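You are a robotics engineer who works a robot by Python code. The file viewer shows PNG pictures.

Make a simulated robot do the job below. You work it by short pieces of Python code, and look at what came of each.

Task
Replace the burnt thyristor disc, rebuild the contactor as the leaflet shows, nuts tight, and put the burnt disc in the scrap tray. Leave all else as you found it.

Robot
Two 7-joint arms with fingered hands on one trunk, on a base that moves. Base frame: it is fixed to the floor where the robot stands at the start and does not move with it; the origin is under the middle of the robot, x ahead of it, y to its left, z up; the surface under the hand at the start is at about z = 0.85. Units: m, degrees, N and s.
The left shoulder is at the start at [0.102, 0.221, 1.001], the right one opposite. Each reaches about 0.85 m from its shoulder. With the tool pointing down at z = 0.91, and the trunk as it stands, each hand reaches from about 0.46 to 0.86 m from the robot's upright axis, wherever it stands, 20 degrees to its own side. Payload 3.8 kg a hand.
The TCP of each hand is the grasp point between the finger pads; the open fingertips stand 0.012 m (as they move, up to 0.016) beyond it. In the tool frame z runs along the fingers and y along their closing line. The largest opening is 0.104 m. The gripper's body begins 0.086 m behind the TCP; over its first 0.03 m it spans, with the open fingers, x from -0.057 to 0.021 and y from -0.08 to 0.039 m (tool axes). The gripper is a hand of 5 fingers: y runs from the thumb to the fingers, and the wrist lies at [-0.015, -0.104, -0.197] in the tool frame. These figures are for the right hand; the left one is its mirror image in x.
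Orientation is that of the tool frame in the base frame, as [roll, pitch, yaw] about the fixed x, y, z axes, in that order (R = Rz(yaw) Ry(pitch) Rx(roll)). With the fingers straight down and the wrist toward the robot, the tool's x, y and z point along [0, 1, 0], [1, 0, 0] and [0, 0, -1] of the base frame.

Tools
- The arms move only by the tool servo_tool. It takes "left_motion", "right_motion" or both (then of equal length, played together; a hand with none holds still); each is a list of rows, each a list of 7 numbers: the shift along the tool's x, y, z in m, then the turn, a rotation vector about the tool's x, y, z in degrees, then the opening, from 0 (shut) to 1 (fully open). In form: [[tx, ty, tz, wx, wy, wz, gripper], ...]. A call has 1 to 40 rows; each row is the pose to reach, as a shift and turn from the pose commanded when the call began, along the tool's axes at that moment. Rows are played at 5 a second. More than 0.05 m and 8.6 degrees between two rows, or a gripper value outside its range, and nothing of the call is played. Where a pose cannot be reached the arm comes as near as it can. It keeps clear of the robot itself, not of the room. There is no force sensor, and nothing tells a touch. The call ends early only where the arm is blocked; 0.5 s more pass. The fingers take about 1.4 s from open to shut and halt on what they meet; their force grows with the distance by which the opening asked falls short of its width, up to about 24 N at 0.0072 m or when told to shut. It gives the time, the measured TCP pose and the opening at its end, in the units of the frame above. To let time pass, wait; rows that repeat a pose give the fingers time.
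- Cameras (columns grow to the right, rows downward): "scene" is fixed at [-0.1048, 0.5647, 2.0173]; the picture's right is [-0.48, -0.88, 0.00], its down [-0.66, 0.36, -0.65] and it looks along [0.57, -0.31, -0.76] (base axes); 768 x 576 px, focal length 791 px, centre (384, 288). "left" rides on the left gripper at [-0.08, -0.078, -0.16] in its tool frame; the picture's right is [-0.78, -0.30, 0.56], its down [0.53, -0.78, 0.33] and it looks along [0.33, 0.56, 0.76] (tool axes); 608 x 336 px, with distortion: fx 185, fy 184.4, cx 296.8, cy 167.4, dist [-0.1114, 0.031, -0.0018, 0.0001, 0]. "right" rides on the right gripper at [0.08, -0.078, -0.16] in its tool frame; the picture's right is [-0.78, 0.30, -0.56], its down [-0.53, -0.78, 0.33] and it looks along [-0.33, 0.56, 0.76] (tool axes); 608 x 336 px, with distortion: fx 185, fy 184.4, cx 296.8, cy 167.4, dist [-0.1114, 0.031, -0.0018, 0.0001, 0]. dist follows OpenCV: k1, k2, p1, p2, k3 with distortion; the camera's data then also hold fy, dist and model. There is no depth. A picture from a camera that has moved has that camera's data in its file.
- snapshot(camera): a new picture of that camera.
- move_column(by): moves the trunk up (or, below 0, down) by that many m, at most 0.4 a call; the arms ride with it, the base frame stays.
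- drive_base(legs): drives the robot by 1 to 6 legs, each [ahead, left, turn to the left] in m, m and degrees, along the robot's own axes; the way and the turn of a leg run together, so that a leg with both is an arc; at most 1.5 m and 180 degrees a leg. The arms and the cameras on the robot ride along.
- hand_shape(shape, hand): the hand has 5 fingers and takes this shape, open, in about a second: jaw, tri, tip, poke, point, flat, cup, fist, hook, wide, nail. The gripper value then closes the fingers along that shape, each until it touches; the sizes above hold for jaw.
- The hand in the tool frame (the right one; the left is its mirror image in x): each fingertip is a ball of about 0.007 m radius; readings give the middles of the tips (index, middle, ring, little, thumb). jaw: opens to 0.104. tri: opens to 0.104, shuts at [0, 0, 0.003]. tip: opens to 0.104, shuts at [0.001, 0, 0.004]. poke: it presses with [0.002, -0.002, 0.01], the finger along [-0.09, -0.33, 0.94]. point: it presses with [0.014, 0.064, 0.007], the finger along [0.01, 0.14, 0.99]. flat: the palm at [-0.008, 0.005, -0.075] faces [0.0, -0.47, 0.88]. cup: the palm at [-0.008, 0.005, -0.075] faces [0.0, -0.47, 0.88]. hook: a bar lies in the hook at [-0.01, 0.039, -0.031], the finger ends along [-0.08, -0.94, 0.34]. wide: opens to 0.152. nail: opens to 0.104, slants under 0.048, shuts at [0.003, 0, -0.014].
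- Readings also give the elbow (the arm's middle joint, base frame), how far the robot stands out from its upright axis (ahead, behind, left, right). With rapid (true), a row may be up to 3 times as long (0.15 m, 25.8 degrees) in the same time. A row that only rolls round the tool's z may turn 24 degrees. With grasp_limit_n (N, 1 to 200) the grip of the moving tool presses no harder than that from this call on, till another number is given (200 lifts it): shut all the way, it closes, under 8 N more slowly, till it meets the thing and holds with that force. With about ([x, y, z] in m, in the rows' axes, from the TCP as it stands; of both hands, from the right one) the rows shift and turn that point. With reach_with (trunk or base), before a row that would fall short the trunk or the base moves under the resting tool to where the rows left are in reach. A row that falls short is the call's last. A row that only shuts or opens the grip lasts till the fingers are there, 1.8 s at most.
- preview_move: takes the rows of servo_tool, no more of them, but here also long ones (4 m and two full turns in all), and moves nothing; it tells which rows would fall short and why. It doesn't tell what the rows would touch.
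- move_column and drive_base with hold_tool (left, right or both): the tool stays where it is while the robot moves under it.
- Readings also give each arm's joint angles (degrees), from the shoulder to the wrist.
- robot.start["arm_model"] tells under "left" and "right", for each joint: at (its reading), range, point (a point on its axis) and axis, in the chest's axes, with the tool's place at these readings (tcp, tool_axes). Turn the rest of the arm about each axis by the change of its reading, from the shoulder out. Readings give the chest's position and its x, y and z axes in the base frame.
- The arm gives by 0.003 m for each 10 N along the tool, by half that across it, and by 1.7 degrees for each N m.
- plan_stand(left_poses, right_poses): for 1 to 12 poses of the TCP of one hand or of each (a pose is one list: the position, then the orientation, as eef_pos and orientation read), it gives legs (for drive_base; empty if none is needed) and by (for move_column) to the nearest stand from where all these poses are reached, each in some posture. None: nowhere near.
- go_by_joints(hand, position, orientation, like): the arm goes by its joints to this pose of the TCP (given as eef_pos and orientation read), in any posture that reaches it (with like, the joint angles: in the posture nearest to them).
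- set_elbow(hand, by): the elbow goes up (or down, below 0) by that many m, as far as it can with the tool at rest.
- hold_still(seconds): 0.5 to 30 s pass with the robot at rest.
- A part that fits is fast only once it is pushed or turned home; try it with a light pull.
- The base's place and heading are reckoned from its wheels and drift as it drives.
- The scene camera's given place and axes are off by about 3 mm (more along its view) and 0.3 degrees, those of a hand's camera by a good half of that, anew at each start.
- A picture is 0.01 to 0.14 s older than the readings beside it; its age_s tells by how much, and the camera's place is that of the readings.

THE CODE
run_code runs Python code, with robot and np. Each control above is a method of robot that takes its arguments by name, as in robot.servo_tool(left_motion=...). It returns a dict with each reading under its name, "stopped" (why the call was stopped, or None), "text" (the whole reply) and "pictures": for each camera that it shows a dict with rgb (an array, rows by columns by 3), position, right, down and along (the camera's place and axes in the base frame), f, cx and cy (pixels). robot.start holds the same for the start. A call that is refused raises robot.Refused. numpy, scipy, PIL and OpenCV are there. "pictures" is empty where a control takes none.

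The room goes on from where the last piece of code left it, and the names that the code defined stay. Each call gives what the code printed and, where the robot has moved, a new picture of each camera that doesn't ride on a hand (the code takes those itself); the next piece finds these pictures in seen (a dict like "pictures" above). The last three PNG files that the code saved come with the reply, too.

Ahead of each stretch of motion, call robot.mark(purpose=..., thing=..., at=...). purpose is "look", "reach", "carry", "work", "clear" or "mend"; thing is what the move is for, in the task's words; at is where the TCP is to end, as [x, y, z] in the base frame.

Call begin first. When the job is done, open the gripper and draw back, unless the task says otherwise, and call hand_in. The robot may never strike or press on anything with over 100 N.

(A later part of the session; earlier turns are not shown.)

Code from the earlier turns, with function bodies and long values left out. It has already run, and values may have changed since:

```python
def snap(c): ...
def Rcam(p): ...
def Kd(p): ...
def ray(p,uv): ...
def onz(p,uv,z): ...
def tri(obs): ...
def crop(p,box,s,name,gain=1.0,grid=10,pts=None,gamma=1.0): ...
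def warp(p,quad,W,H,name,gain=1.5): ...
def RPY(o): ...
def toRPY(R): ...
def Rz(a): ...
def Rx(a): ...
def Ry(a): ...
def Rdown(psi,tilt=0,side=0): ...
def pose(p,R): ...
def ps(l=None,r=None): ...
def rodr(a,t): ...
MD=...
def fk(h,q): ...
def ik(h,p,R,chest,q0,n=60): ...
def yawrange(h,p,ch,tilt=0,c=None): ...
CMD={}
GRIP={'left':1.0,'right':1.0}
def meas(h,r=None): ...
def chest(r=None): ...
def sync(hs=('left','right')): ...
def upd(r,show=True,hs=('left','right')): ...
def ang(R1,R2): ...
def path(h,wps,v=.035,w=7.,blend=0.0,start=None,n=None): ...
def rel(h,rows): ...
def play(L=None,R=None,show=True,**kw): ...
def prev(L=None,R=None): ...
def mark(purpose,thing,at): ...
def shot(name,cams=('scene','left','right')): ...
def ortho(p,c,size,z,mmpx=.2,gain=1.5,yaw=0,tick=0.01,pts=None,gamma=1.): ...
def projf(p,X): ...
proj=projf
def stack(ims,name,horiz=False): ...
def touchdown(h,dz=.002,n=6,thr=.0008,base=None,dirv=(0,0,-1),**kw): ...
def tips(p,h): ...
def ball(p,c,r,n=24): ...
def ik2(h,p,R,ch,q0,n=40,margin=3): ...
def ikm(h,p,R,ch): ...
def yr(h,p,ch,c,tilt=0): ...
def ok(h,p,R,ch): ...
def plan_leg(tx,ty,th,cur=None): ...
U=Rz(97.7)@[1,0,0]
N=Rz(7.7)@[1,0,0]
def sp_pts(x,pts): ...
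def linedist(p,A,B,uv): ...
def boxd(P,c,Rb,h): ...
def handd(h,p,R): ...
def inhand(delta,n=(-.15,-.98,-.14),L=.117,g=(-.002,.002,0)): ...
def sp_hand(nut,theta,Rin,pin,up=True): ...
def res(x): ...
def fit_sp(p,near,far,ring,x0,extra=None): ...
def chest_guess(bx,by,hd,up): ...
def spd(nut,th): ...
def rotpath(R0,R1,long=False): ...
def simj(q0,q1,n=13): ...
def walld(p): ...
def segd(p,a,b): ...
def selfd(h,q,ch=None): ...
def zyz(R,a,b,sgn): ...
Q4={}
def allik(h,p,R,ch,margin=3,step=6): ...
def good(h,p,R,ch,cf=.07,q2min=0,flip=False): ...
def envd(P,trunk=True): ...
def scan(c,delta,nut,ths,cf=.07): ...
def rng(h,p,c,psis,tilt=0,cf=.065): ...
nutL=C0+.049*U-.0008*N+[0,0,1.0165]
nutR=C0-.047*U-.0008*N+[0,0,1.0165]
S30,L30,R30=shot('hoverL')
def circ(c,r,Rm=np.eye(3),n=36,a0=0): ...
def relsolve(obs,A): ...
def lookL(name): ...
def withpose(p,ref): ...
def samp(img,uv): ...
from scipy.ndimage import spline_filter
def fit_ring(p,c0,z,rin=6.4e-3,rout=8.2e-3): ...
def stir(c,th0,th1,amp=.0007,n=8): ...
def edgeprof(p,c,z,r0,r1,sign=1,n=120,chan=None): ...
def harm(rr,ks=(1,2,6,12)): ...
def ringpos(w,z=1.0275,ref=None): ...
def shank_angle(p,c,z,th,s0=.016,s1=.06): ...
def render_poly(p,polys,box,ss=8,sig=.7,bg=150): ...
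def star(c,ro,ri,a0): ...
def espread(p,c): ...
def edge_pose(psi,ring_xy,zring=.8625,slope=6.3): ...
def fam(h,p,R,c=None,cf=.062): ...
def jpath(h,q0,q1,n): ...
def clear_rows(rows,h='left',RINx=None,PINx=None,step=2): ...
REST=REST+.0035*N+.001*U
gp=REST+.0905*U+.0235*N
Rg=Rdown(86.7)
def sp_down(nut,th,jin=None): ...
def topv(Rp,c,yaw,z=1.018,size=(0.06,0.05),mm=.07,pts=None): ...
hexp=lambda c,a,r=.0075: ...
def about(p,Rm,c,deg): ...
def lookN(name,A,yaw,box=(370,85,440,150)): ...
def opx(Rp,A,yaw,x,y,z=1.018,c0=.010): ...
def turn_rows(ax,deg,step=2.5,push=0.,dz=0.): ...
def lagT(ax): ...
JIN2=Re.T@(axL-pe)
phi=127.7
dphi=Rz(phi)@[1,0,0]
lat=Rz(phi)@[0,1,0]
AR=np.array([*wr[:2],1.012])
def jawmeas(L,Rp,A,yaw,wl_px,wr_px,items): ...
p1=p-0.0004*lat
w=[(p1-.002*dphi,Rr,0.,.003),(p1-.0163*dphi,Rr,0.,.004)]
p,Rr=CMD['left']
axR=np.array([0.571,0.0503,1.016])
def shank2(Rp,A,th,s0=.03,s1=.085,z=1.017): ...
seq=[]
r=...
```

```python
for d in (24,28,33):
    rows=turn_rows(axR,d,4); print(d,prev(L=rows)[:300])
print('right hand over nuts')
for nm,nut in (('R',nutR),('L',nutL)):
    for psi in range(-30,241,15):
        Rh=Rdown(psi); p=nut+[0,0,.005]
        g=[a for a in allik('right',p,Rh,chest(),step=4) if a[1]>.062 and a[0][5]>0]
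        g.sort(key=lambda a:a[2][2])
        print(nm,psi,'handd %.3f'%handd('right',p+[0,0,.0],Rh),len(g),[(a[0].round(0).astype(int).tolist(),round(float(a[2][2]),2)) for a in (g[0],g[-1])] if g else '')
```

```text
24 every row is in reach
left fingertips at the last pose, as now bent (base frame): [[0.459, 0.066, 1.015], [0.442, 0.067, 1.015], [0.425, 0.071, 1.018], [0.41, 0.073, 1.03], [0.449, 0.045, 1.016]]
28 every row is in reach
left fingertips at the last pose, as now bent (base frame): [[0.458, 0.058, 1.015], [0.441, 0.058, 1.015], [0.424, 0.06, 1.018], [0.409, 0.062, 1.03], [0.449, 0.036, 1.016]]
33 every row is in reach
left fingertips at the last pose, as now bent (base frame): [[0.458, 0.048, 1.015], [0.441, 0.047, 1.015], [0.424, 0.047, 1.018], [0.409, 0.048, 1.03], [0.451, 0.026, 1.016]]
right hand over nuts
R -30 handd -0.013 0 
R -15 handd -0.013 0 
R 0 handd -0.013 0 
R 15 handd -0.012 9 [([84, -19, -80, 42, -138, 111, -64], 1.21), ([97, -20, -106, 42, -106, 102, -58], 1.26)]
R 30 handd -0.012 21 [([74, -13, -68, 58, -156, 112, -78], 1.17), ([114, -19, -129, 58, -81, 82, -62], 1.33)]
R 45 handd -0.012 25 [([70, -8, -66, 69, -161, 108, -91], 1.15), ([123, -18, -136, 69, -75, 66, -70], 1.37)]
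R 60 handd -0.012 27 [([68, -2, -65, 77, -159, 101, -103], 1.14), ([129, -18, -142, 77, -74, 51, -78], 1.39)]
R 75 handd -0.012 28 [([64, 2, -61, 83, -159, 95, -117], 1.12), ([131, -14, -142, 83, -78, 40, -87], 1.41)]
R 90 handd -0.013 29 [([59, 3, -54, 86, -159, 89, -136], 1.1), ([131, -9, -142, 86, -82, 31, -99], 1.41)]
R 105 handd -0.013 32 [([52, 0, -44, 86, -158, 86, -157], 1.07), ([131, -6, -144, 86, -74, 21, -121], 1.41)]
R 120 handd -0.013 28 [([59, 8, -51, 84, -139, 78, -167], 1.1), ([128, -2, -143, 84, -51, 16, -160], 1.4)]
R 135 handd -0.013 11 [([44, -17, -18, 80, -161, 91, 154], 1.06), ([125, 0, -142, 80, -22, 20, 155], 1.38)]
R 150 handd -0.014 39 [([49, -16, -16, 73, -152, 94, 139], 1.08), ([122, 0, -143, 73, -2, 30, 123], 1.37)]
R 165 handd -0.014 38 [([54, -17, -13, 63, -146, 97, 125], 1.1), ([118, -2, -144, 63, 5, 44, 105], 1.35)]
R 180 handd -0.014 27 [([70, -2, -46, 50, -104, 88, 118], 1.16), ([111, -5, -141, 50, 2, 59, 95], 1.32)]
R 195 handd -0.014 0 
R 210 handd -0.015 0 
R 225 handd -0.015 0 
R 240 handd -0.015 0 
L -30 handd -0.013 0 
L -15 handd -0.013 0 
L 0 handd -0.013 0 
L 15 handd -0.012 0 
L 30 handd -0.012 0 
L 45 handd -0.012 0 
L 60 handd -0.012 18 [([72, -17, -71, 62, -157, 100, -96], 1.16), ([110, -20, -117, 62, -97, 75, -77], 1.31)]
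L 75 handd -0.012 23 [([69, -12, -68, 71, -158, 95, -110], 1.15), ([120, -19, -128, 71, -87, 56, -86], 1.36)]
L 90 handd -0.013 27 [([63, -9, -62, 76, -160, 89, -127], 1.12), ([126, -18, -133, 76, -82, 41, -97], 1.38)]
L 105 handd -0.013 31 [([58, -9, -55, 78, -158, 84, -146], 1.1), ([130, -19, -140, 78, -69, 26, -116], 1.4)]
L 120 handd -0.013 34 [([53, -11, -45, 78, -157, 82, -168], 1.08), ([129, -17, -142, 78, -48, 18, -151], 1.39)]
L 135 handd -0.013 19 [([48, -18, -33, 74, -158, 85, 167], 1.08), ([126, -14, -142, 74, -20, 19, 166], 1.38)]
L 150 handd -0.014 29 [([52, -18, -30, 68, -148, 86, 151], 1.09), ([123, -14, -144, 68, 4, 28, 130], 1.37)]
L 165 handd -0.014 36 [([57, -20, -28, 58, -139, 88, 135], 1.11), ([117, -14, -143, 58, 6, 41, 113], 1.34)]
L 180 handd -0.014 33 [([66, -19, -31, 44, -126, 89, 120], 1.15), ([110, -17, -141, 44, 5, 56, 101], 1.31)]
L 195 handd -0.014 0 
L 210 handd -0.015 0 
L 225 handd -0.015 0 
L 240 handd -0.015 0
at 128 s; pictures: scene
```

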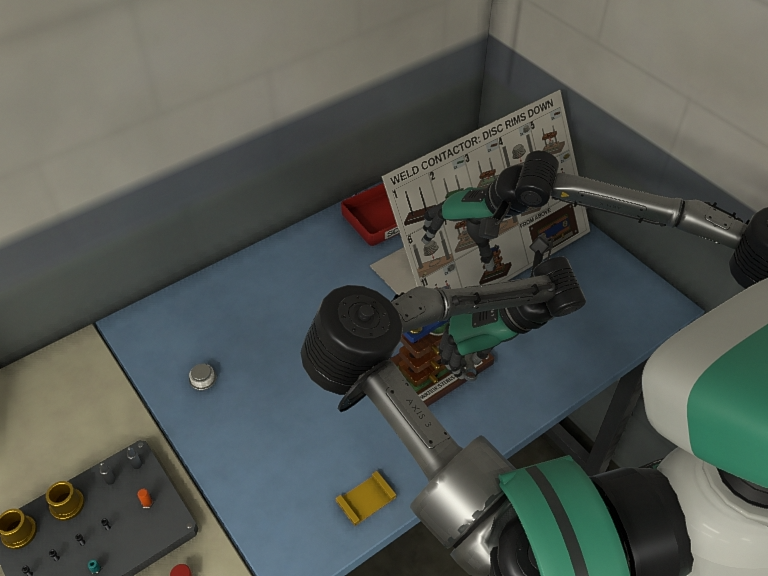

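```python
for nm,nut in (('R',nutR),('L',nutL)):
    for psi in range(-60,211,15):
        Rh=Rdown(psi); p=nut+[0,0,.005]
        g=[a for a in allik('left',p,Rh,chest(),step=4) if a[1]>.062 and a[0][5]<0 and a[0][2]<100]
        g.sort(key=lambda a:a[2][2])
        print(nm,psi,len(g),[(a[0].round(0).astype(int).tolist(),round(float(a[2][2]),2)) for a in (g[0],g[len(g)//2],g[-1])] if g else '')
```

```text
R -60 0 
R -45 0 
R -30 8 [([94, 29, -99, 62, 132, -76, -82], 1.25), ([104, 26, -117, 62, 148, -71, -88], 1.29), ([110, 22, -129, 62, 160, -68, -93], 1.31)]
R -15 20 [([63, 25, -44, 73, 86, -90, -58], 1.13), ([89, 35, -90, 73, 120, -68, -63], 1.23), ([114, 27, -131, 73, 159, -55, -80], 1.33)]
R 0 30 [([47, 7, -12, 82, 50, -103, -51], 1.06), ([75, 38, -69, 82, 98, -68, -41], 1.18), ([120, 29, -137, 82, 159, -41, -67], 1.35)]
R 15 37 [([41, -2, -4, 90, 33, -104, -43], 1.04), ([63, 37, -54, 90, 79, -71, -22], 1.14), ([125, 29, -142, 90, 154, -29, -48], 1.37)]
R 30 40 [([37, -2, -6, 97, 25, -100, -30], 1.03), ([60, 38, -53, 97, 67, -70, -2], 1.13), ([128, 30, -142, 97, 129, -21, -11], 1.38)]
R 45 41 [([34, -4, -8, 101, 15, -98, -17], 1.02), ([59, 38, -53, 101, 55, -72, 18], 1.13), ([129, 30, -142, 101, 95, -23, 35], 1.39)]
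R 60 40 [([32, -5, -11, 104, 4, -97, -4], 1.01), ([63, 39, -59, 104, 47, -76, 38], 1.14), ([131, 25, -143, 104, 79, -29, 67], 1.4)]
R 75 39 [([32, -7, -14, 105, -7, -98, 9], 1.01), ([64, 36, -61, 105, 39, -85, 54], 1.14), ([133, 20, -144, 105, 75, -37, 88], 1.41)]
R 90 40 [([32, -9, -17, 103, -18, -100, 23], 1.01), ([69, 33, -67, 103, 36, -92, 71], 1.15), ([133, 14, -144, 103, 79, -45, 101], 1.42)]
R 105 40 [([34, -12, -19, 99, -28, -104, 35], 1.02), ([74, 29, -73, 99, 37, -100, 87], 1.17), ([133, 8, -144, 99, 87, -53, 111], 1.42)]
R 120 26 [([36, -14, -20, 94, -36, -109, 48], 1.03), ([99, 25, -102, 94, 60, -94, 112], 1.27), ([130, 5, -142, 94, 94, -62, 119], 1.41)]
R 135 19 [([82, 20, -82, 86, 47, -112, 115], 1.2), ([109, 16, -116, 86, 77, -92, 126], 1.32), ([129, -1, -144, 86, 105, -68, 125], 1.4)]
R 150 16 [([92, 15, -93, 78, 62, -112, 130], 1.24), ([112, 9, -122, 78, 89, -93, 135], 1.33), ([125, -4, -144, 78, 112, -77, 132], 1.39)]
R 165 13 [([96, 10, -101, 68, 75, -112, 142], 1.26), ([109, 4, -122, 68, 96, -99, 143], 1.32), ([120, -5, -141, 68, 116, -87, 139], 1.36)]
R 180 11 [([99, 4, -108, 57, 88, -112, 151], 1.27), ([108, -1, -125, 57, 105, -103, 150], 1.31), ([115, -8, -142, 57, 123, -95, 146], 1.34)]
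R 195 8 [([102, -3, -119, 45, 104, -111, 158], 1.28), ([107, -6, -133, 45, 119, -106, 156], 1.3), ([110, -10, -144, 45, 129, -102, 153], 1.31)]
R 210 2 [([102, -11, -138, 30, 128, -111, 162], 1.28), ([103, -12, -142, 30, 132, -111, 161], 1.28), ([103, -12, -142, 30, 132, -111, 161], 1.28)]
L -60 4 [([106, 29, -122, 59, 147, -92, -118], 1.29), ([109, 26, -131, 59, 154, -90, -122], 1.31), ([111, 25, -135, 59, 158, -89, -123], 1.32)]
L -45 2 [([111, 33, -129, 66, 154, -80, -108], 1.31), ([113, 31, -133, 66, 157, -80, -110], 1.32), ([113, 31, -133, 66, 157, -80, -110], 1.32)]
L -30 7 [([100, 44, -106, 74, 136, -76, -87], 1.27), ([109, 41, -122, 74, 147, -71, -93], 1.3), ([117, 36, -136, 74, 159, -68, -99], 1.33)]
L -15 18 [([65, 45, -54, 83, 102, -85, -62], 1.16), ([102, 49, -108, 83, 133, -65, -73], 1.27), ([121, 40, -139, 83, 159, -56, -87], 1.34)]
L 0 28 [([42, 27, -15, 91, 69, -101, -49], 1.06), ([83, 56, -82, 91, 112, -64, -50], 1.22), ([126, 43, -143, 91, 156, -44, -72], 1.35)]
L 15 36 [([36, 9, 2, 98, 43, -110, -46], 1.02), ([70, 58, -66, 98, 96, -63, -29], 1.19), ([-45, 140, 26, 98, 160, -31, -62], 1.38)]
L 30 42 [([32, 4, 4, 105, 32, -107, -36], 1.01), ([62, 58, -58, 105, 81, -62, -8], 1.17), ([-40, 142, 21, 105, 151, -19, -39], 1.4)]
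L 45 44 [([29, 3, 2, 111, 23, -104, -24], 1.0), ([50, 54, -45, 111, 64, -69, 11], 1.14), ([-38, 142, 21, 111, 109, -15, 16], 1.41)]
L 60 45 [([27, 1, 0, 114, 12, -102, -11], 0.99), ([50, 53, -46, 114, 52, -74, 31], 1.14), ([-38, 143, 23, 114, 76, -22, 62], 1.42)]
L 75 44 [([25, 0, -4, 116, 1, -102, 1], 0.99), ([57, 53, -54, 116, 45, -80, 50], 1.15), ([-41, 142, 29, 116, 67, -37, 83], 1.4)]
L 90 43 [([25, -2, -8, 116, -11, -103, 14], 0.99), ([55, 48, -53, 116, 36, -92, 64], 1.13), ([134, 38, -143, 116, 66, -51, 96], 1.39)]
L 105 42 [([27, -4, -11, 114, -22, -106, 26], 1.0), ([63, 45, -61, 114, 35, -100, 80], 1.15), ([134, 32, -143, 114, 71, -59, 110], 1.4)]
L 120 25 [([29, -6, -14, 110, -32, -111, 38], 1.0), ([93, 44, -95, 110, 53, -97, 107], 1.25), ([133, 25, -142, 110, 80, -66, 120], 1.41)]
L 135 18 [([31, -14, -11, 104, -47, -112, 46], 1.01), ([109, 36, -113, 104, 68, -94, 125], 1.31), ([132, 19, -143, 104, 89, -71, 129], 1.41)]
L 150 13 [([92, 34, -94, 97, 62, -111, 131], 1.25), ([113, 28, -120, 97, 80, -95, 136], 1.33), ([129, 16, -141, 97, 97, -78, 137], 1.4)]
L 165 12 [([99, 29, -103, 89, 75, -111, 144], 1.27), ([116, 21, -127, 89, 93, -95, 146], 1.35), ([127, 11, -143, 89, 108, -82, 143], 1.39)]
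L 180 10 [([104, 24, -111, 81, 88, -110, 155], 1.29), ([116, 17, -130, 81, 103, -98, 154], 1.35), ([124, 9, -143, 81, 116, -88, 151], 1.38)]
L 195 9 [([105, 20, -114, 73, 98, -110, 165], 1.3), ([114, 15, -129, 73, 110, -102, 162], 1.33), ([121, 7, -143, 73, 123, -94, 158], 1.37)]
L 210 3 [([115, 10, -137, 65, 124, -102, 169], 1.34), ([116, 8, -140, 65, 127, -100, 168], 1.34), ([117, 6, -144, 65, 131, -98, 166], 1.35)]
at 128 s; pictures: none, as the robot has not moved
```

```python
pk=np.array([0.58,-0.22,1.07]); Rk=Rdown(100)
rr=path('right',[(pk,Rk,.5)],v=.04)
rl=[(CMD['left'][0],CMD['left'][1],0.)]*2+turn_rows(axR,32,4.6)
print(len(rr),len(rl),prev(L=rl,R=rr)[:300]); clear_rows(rr,'right',step=1)
mark('work','right nut',rl[-1][0])
r=play(L=rl,R=rr); print(lagT(axR))
print(np.array(r['left_fingertips']))
S,L,R=shot('c2_13')
crop(L,(250,40,560,230),4,'a.png',gain=1.5); crop(R,(0,0,608,336),2,'b.png',gain=1.3,grid=50)
```

```text
8 9 every row is in reach
left fingertips at the last pose, as now bent (base frame): [[0.458, 0.05, 1.015], [0.441, 0.049, 1.015], [0.424, 0.05, 1.018], [0.409, 0.051, 1.03], [0.451, 0.028, 1.016]]
right fingertips at the last pose, as now bent (base frame): [[0.636, -0.203, 1.068], [0.64, -0.219, 1.06
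57 72 97 128 150 162 174 180
left t=129.9 p=[0.4498 0.0361 1.0185] o=[179.8   0.1 177.4] w=0.0104 q=[110, 7, -115, 88, 105, -106, 173] | err mm [-1.8 -2.9  0.5] deg [ 0.2 -0.1  0.1]
right t=129.9 p=[ 0.5815 -0.217   1.072 ] o=[180.   -0.1  99.8] w=0.0505 q=[94, 47, -87, 88, -103, 58, -158] | err mm [1.5 3.  2. ] deg [ 0.1  0.  -0.2]
lag tang 2.7 rad 2.1 z 0.5
[[-0.0056  0.0121  0.0033]
 [ 0.0111  0.0104  0.0031]
 [ 0.0279  0.0099 -0.0001]
 [ 0.0429  0.0101 -0.0122]
 [ 0.0001 -0.0101  0.0018]]
at 130 s; pictures: scene, a.png, b.png
```

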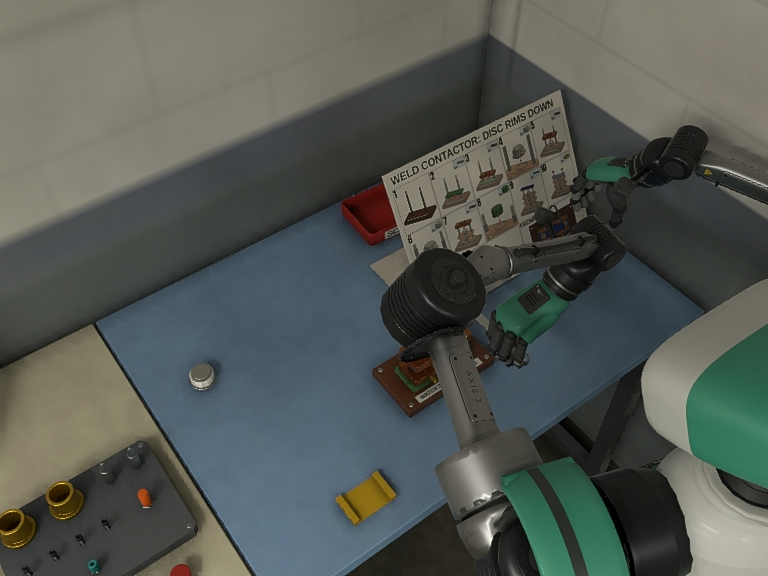

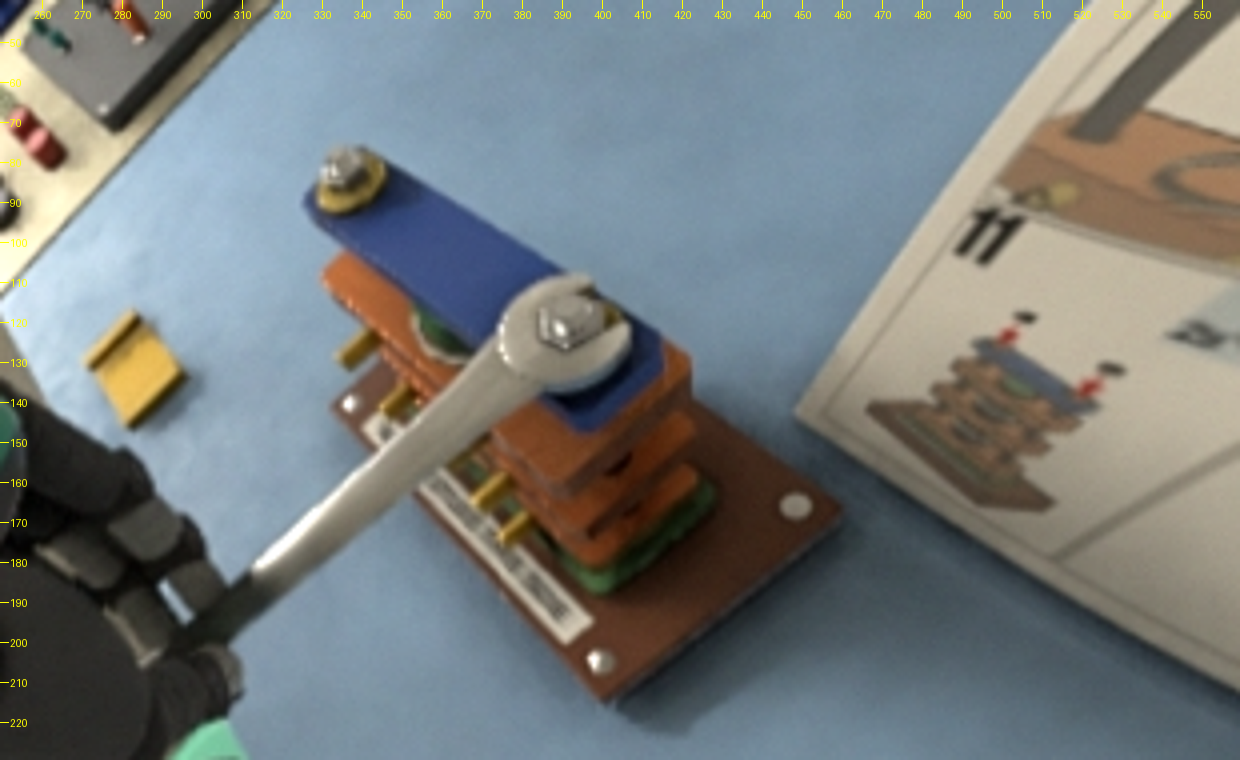

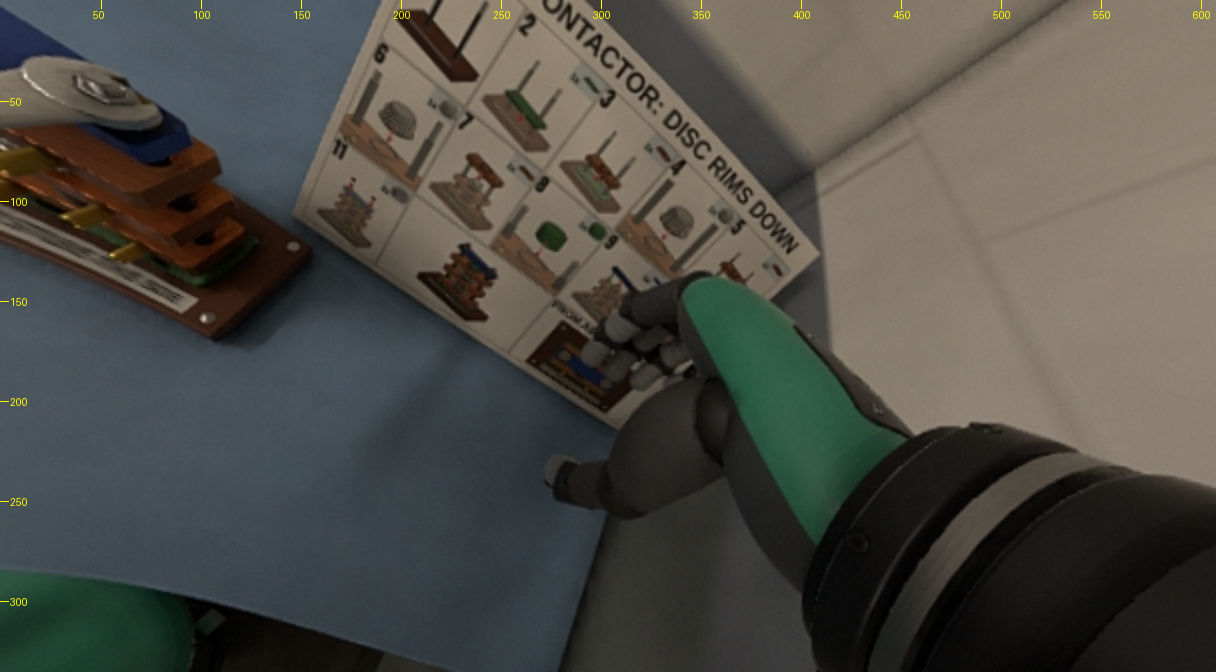

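```python
phi=171.7; dphi=Rz(phi)@[1,0,0]
p,Rr=CMD['left']
pr=REST+0.068*U; pr[2]=0.8655; Rrest=Rdown(88.7)
w=[(p+.016*dphi,Rr,0.,.008),(p+.034*dphi+[0,0,.008],Rr,0.,.014),((0.395,0.15,1.03),Rdown(145),0.),((0.395,0.33,0.975),Rdown(100),0.),(pr+[0,0,.05],Rrest,0.)]
rows=path('left',w,v=.045,w=8,blend=.5)
def spclear(rows,sag=(0,.03)):
    o=[]
    for i,(p,Rm,g) in enumerate(rows):
        s=np.interp(i,[2,len(rows)-1],sag); pts=p+np.outer(np.linspace(0,1,8),Rm@JIN2-[0,0,s]); o.append('%d'%((envd(pts).min()-.0145)*1e3))
    print(' '.join(o))
print(len(rows),prev(L=rows)[:200]); clear_rows(rows,step=1); spclear(rows)
```

```text
16 left hand would fall short: row 11, 12, 13, 14, 15, 16 (row 11: joint 4 at its end (1 is at the shoulder); short by 0.034 m and 8.0 degrees; another posture of the arm reaches the last pose; with reac
68 75 85 97 99 101 103 104 105 113 127 129 119 101 69 53
-22 -16 -7 0 4 10 17 18 13 14 22 39 63 71 37 18
at 130 s; pictures: scene
```

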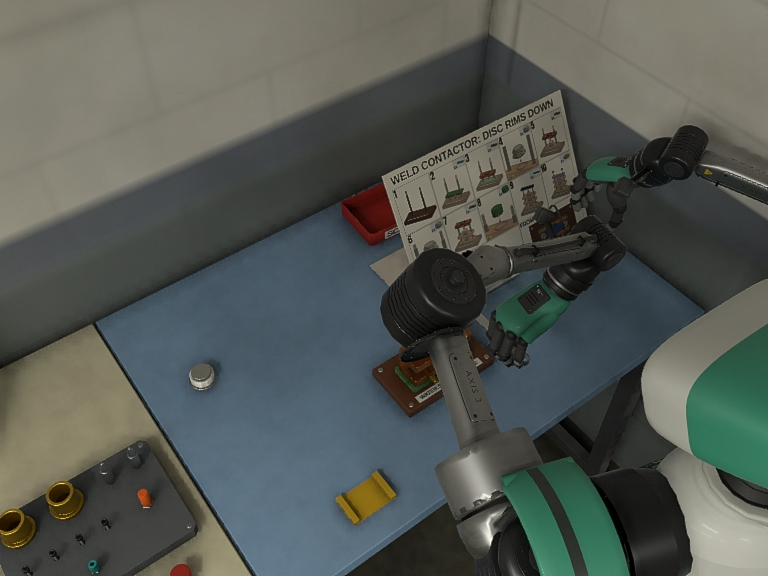

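```python
w=[(p+.016*dphi,Rr,0.,.008),(p+.036*dphi+[0,0,.008],Rr,0.,.014),((0.40,0.11,1.0),Rdown(150),0.),((0.415,0.23,0.945),Rdown(115),0.),((0.415,0.34,0.922),Rdown(94),0.),(pr+[0,0,.045],Rrest,0.)]
rows=path('left',w,v=.045,w=8,blend=.5)
t=prev(L=rows); print(len(rows),t[:300]); clear_rows(rows,step=1); spclear(rows)
if t.startswith('every'):
    mark('carry','spanner',pr)
    r=play(L=rows)
    S,L,R=shot('c2_14')
    crop(L,(250,60,500,260),5,'a.png',gain=1.4)
```

```text
17 left hand would fall short: row 14, 15, 16, 17 (row 14: joint 4 at its end (1 is at the shoulder); short by 0.037 m and 7.0 degrees; another posture of the arm reaches the last pose; with reach_with the robot looks for a place from which the rows are in reach)
left fingertips at the last pose, as no
68 75 84 96 99 98 96 92 80 74 75 84 78 70 62 53 48
-22 -16 -8 0 3 5 -3 -5 -3 0 6 12 21 38 32 20 13
at 130 s; pictures: scene
```

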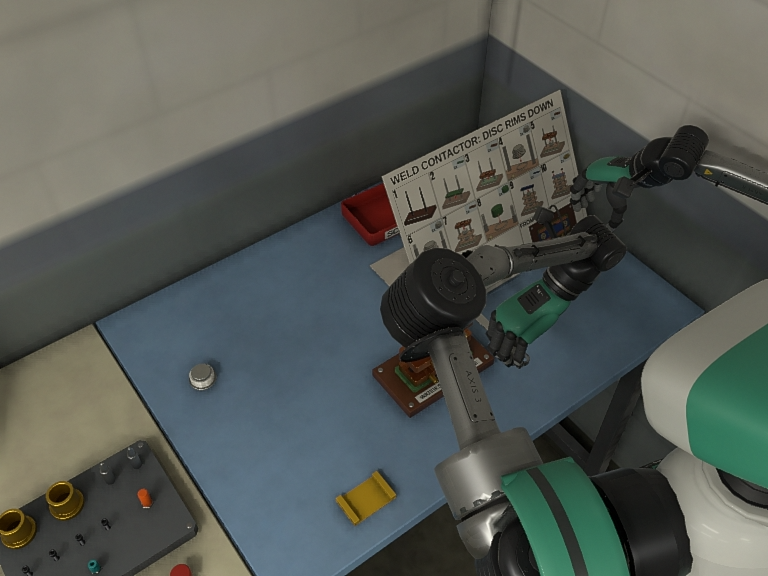

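```python
def q4of(h,p,R,ch=None):
    cp,cR=ch or chest(); p=cR.T@(np.array(p)-cp); R=cR.T@R; m=MD[h]
    W=p+R@(m['R'].T@(m['pt'][5]-m['tcp'])); d=np.linalg.norm(W-m['pt'][1]); qs,ds=Q4[h]; k=ds.argmax()
    return float(np.interp(-d,-ds[k:],qs[k:])) if d>ds[-1] else 150.
print([round(q4of('left',a,b)) for a,b,_ in rows], q4of('left',gp,Rg), q4of('left',pr,Rrest), chest()[0])
pr=REST+0.072*U+.010*N; pr[2]=0.8655
w=[(p+.016*dphi,Rr,0.,.008),(p+.038*dphi+[0,0,.008],Rr,0.,.014),((0.385,0.085,1.0),Rdown(155),0.),((0.40,0.17,0.94),Rdown(120),0.),((0.435,0.25,0.922),Rdown(95),0.),((0.44,0.35,0.915),Rdown(85),0.),(pr+[0,0,.04],Rrest,0.)]
rows=path('left',w,v=.045,w=8,blend=.5)
print([round(q4of('left',a,b)) for a,b,_ in rows])
t=prev(L=rows); print(len(rows),t[:300]); clear_rows(rows,step=1); spclear(rows)
```

```text
[89, 90, 93, 95, 101, 108, 115, 122, 128, 133, 138, 141, 144, 150, 144, 141, 140] 128.89523339113194 134.56254660606993 [0.0105 0.0794 1.2495]
[89, 90, 93, 96, 102, 109, 116, 121, 127, 131, 135, 138, 140, 141, 140, 139, 137, 137, 138]
19 every row is in reach
left fingertips at the last pose, as now bent (base frame): [[0.419, 0.386, 0.902], [0.417, 0.403, 0.902], [0.418, 0.42, 0.905], [0.418, 0.435, 0.917], [0.396, 0.392, 0.903]]
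68 75 84 97 104 109 111 102 90 79 73 70 70 65 60 56 53 47 43
-22 -16 -8 1 9 4 5 9 12 17 24 29 30 32 33 27 22 14 9
at 130 s; pictures: scene
```

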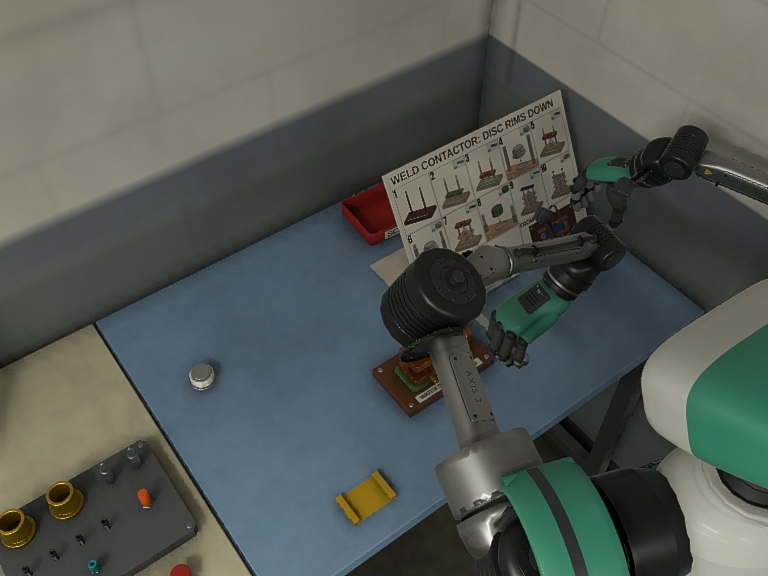

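```python
w=[(p+.016*dphi,Rr,0.,.008),(p+.040*dphi+[0,0,.008],Rr,0.,.014),((0.375,0.08,1.0),Rdown(153),0.),((0.395,0.17,0.942),Rdown(118),0.),((0.435,0.25,0.924),Rdown(95),0.),((0.44,0.35,0.917),Rdown(85),0.),(pr+[0,0,.04],Rrest,0.)]
rows=path('left',w,v=.048,w=8.3,blend=.5)
t=prev(L=rows); print(len(rows),t[:100]); spclear(rows)
if t.startswith('every'):
    mark('carry','spanner',pr)
    r=play(L=rows)
    print(np.array(r['left_fingertips']))
    S,L,R=shot('c2_14')
    crop(L,(250,60,500,260),5,'a.png',gain=1.4)
```

```text
18 every row is in reach
left fingertips at the last pose, as now bent (base frame): [[0.419, 0.386, 0.
-22 -16 -7 2 12 8 15 21 24 28 35 37 35 34 31 25 16 9
left t=134.0 p=[0.4066 0.3883 0.9059] o=[179.9   0.   88.5] w=0.0104 q=[93, 115, -123, 138, 32, -43, 57] | err mm [-1.  -3.9  0.4] deg [-0.  -0.1 -0.2]
[[-0.0056  0.0121  0.0033]
 [ 0.0109  0.0102  0.0021]
 [ 0.0279  0.0097  0.    ]
 [ 0.0429  0.0101 -0.0122]
 [ 0.0001 -0.0101  0.0018]]
at 134 s; pictures: scene, a.png
```

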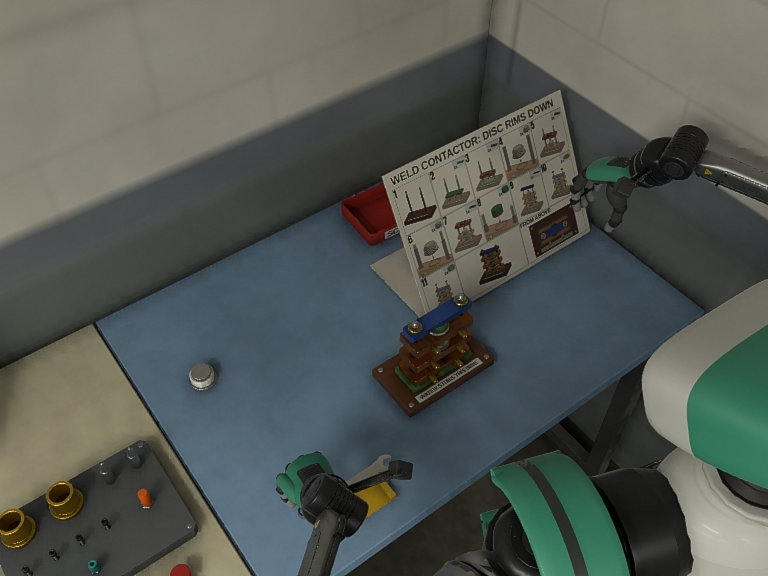

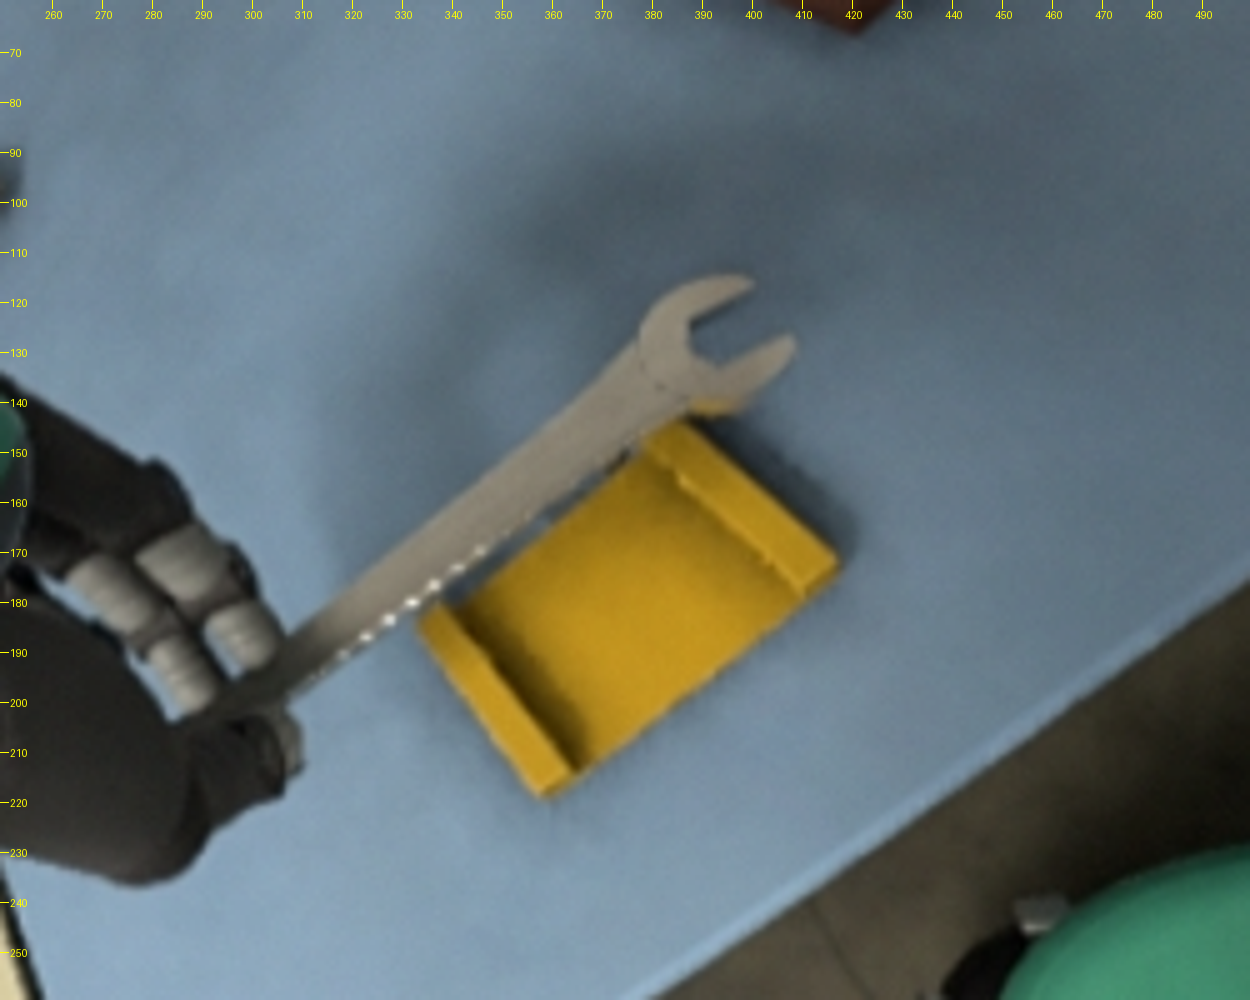

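```python
cs=onz(L,np.array([(385.5,143.5),(417,172),(378,149),(410,178),(333,184),(357,219),(338,180),(364,214)]),0.862)
c=cs.mean(0); print(c, [(round((q-c)@U*1e3),round((q-c)@N*1e3)) for q in cs])
P,Rm=meas('left'); j=onz(L,np.array([(391.5,120.5)]),P[2]+.001); g_=onz(L,np.array([(305,194)]),P[2]-.001)
print('jaw',(j-c)@U,(j-c)@N,'grip',(g_-c)@U,(g_-c)@N, Rm.T@(j-P), Rm.T@(g_-P))
```

```text
[0.4042 0.3192 0.862 ] [(-39, 23), (-39, -24), (-29, 23), (-30, -25), (38, 26), (39, -25), (30, 26), (30, -25)]
jaw -0.04895682133903844 0.014250323734193287 grip 0.060377839620644615 0.01619663185546741 [-0.1152  0.0213 -0.001 ] [-0.007   0.0057  0.001 ]
at 134 s; pictures: none, as the robot has not moved
```

```python
pr=pr-.003*N+.002*U
p,Rr=CMD['left']
rows=path('left',[(pr+[0,0,.01],Rr,0.,.015),(pr,Rr,0.,.005)])
mark('carry','spanner',pr)
r=play(L=rows); print(np.array(r['left_fingertips']))
S,L,R=shot('c2_15'); im1=crop(L,(260,80,460,250),4,None,gain=1.4)
mark('clear','spanner',pr+[0.02,0,.06])
r=play(L=[(pr,Rr,.14),(pr,Rr,.22),(pr,Rr,.32),(pr+[0,0,.008],Rr,.36),(pr+[0.004,0,.025],Rr,.4),(pr+[0.02,0,.05],Rr,.45)])
S,L,R=shot('c2_16'); stack([im1,crop(L,(240,80,440,270),4,None,gain=1.4)],'a.png',True)
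```

```text
left t=135.5 p=[0.4039 0.393  0.8643] o=[179.9   0.1  88.5] w=0.0105 q=[88, 109, -126, 133, 20, -38, 69] | err mm [-0.5 -0.7 -1.2] deg [-0.1 -0.1 -0.2]
[[-0.0056  0.0121  0.0033]
 [ 0.0109  0.0102  0.0021]
 [ 0.0287  0.0106 -0.0015]
 [ 0.0429  0.0101 -0.0122]
 [ 0.0005 -0.0104  0.0016]]
left t=138.2 p=[0.4229 0.393  0.9136] o=[-179.9   -0.1   88.5] w=0.0440 q=[86, 112, -114, 136, 35, -42, 59] | err mm [-1.5 -0.7 -1.9] deg [ 0.1  0.1 -0.2]
at 138 s; pictures: scene, a.png
```

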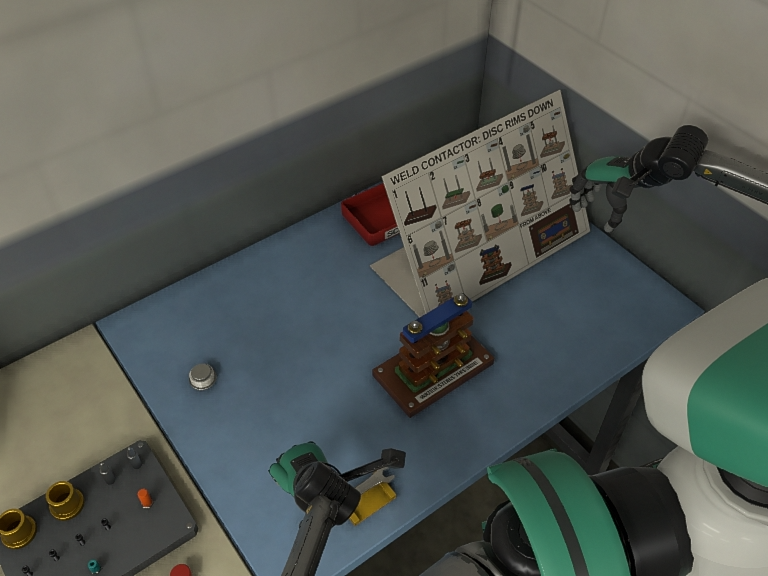

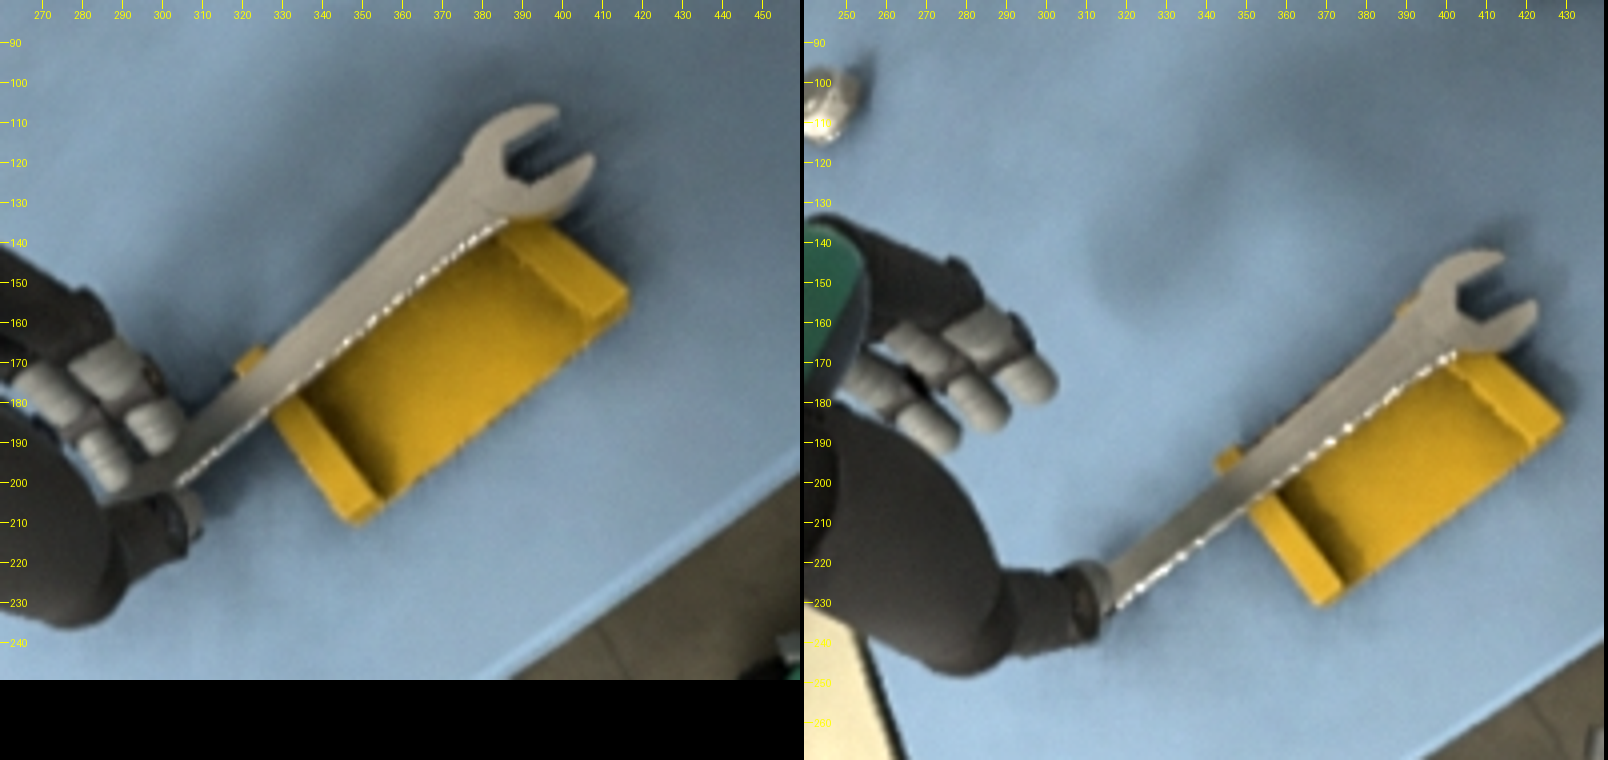

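```python
SPG=(pr.copy(),Rrest.copy())
tgt=np.array([0.556,0.145,1.05])
mark('reach','left nut',tgt-[0,0,.026])
r=upd(robot.hand_shape(shape='tip',hand='left'),hs=('left',)); GRIP['left']=1.0
print(np.array(r['left_fingertips']))
rows=path('left',[((0.50,0.31,1.02),Rdown(50),.6),((0.548,0.17,1.055),Rdown(12),.3),(tgt,Rdown(7.7),.28)],v=.045,w=8.3,blend=.6)
t=prev(L=rows); print(len(rows),t[:300]); clear_rows(rows,step=1)
if t.startswith('every'):
    r=play(L=rows); print(np.array(r['left_fingertips']))
    S,L,R=shot('c2_17'); crop(L,(220,120,400,280),6,'a.png',gain=1.4); crop(S,(330,250,480,380),7,'b.png',gain=1.5)
```

```text
left t=139.1 p=[0.4225 0.3932 0.9136] o=[180.   -0.1  88.5] w=0.0945 q=[86, 112, -114, 136, 35, -42, 59] | err mm [-1.9 -0.5 -1.9] deg [ 0.1 -0.  -0.2]
[[-0.0008  0.0578  0.0026]
 [ 0.0088 -0.0036 -0.043 ]
 [ 0.0248 -0.0071 -0.0514]
 [ 0.0372 -0.0089 -0.0577]
 [-0.001  -0.0591  0.0008]]
11 every row is in reach
left fingertips at the last pose, as now bent (base frame): [[0.563, 0.088, 1.047], [0.564, 0.15, 1.093], [0.579, 0.155, 1.101], [0.591, 0.159, 1.108], [0.547, 0.203, 1.049]]
64 86 108 130 127 105 80 56 34 14 10
left t=141.8 p=[0.5571 0.1437 1.0495] o=[-179.8    0.2    7.6] w=0.0319 q=[91, 57, -88, 94, 111, -61, -39] | err mm [ 1.1 -1.3 -0.5] deg [ 0.2  0.2 -0.1]
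[[-0.0009  0.0199  0.0039]
 [ 0.0086 -0.0047 -0.0485]
 [ 0.025  -0.0077 -0.0551]
 [ 0.0358 -0.0082 -0.0621]
 [ 0.0005 -0.0217  0.002 ]]
at 142 s; pictures: scene, a.png, b.png
```

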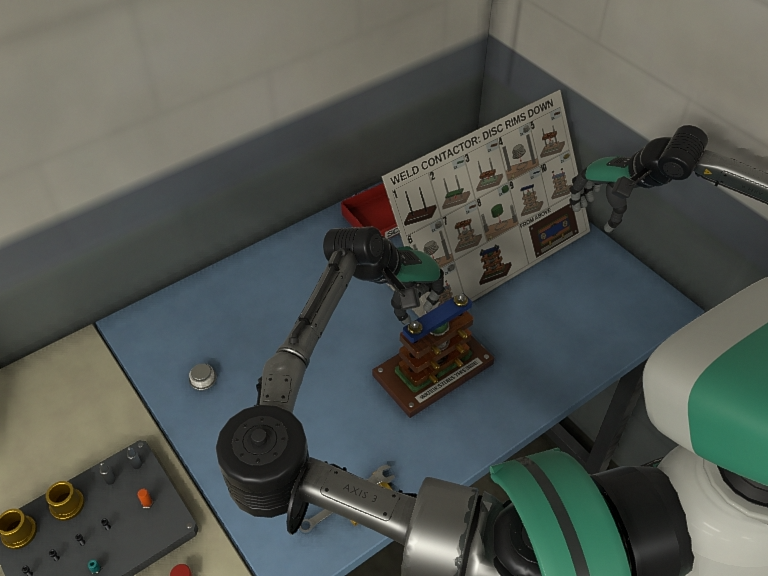

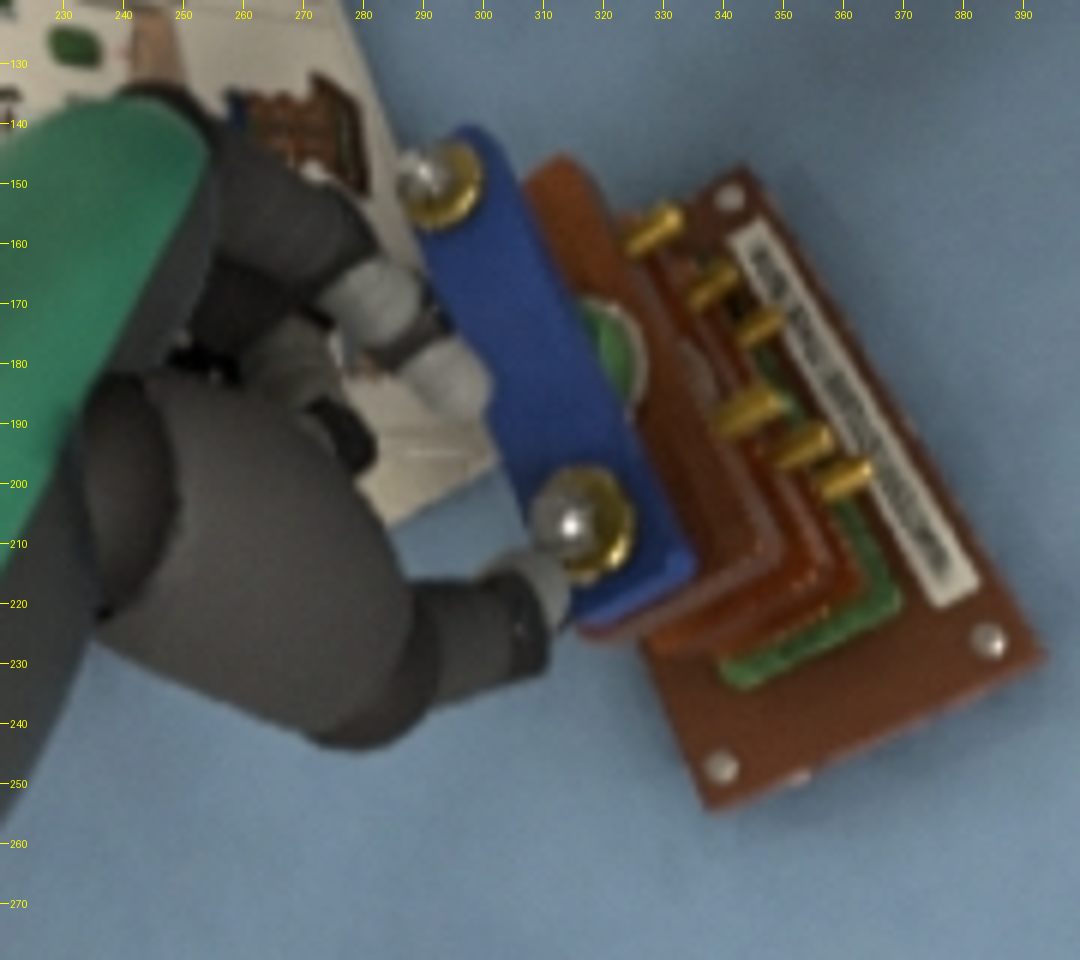

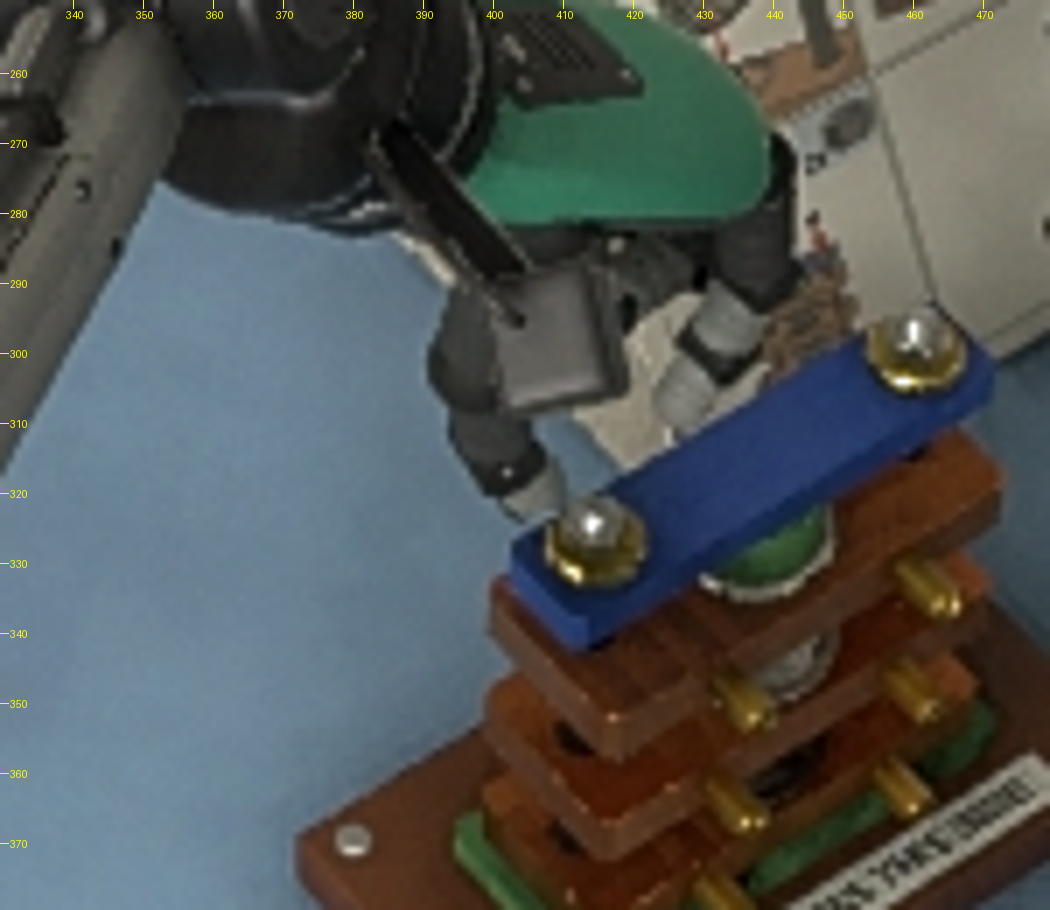

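```python
T=tips(L,'left')[[0,4]]; print(T)
Aw=np.array([.556,.145,1.012])
pts=np.vstack([circ(T[0],.007,np.stack([L['right'],L['down'],L['along']],1),24),circ(T[1],.007,np.stack([L['right'],L['down'],L['along']],1),24),circ(Aw,.0118,n=30),[Aw+[0,0,.0125]]])
ptsS=np.vstack([circ(T[0],.007,np.stack([S['right'],S['down'],S['along']],1),24),circ(T[1],.007,np.stack([S['right'],S['down'],S['along']],1),24),circ(Aw,.0118,n=30),[Aw+[0,0,.0125]]])
stack([crop(L,(280,165,335,232),13,None,gain=1.6,grid=5,pts=proj(L,pts)),crop(S,(395,295,440,342),18,None,gain=1.6,grid=5,pts=proj(S,ptsS))],'a.png',True)
```

```text
[[0.5588 0.1239 1.0455]
 [0.5547 0.1653 1.0476]]
at 142 s; pictures: a.png
```

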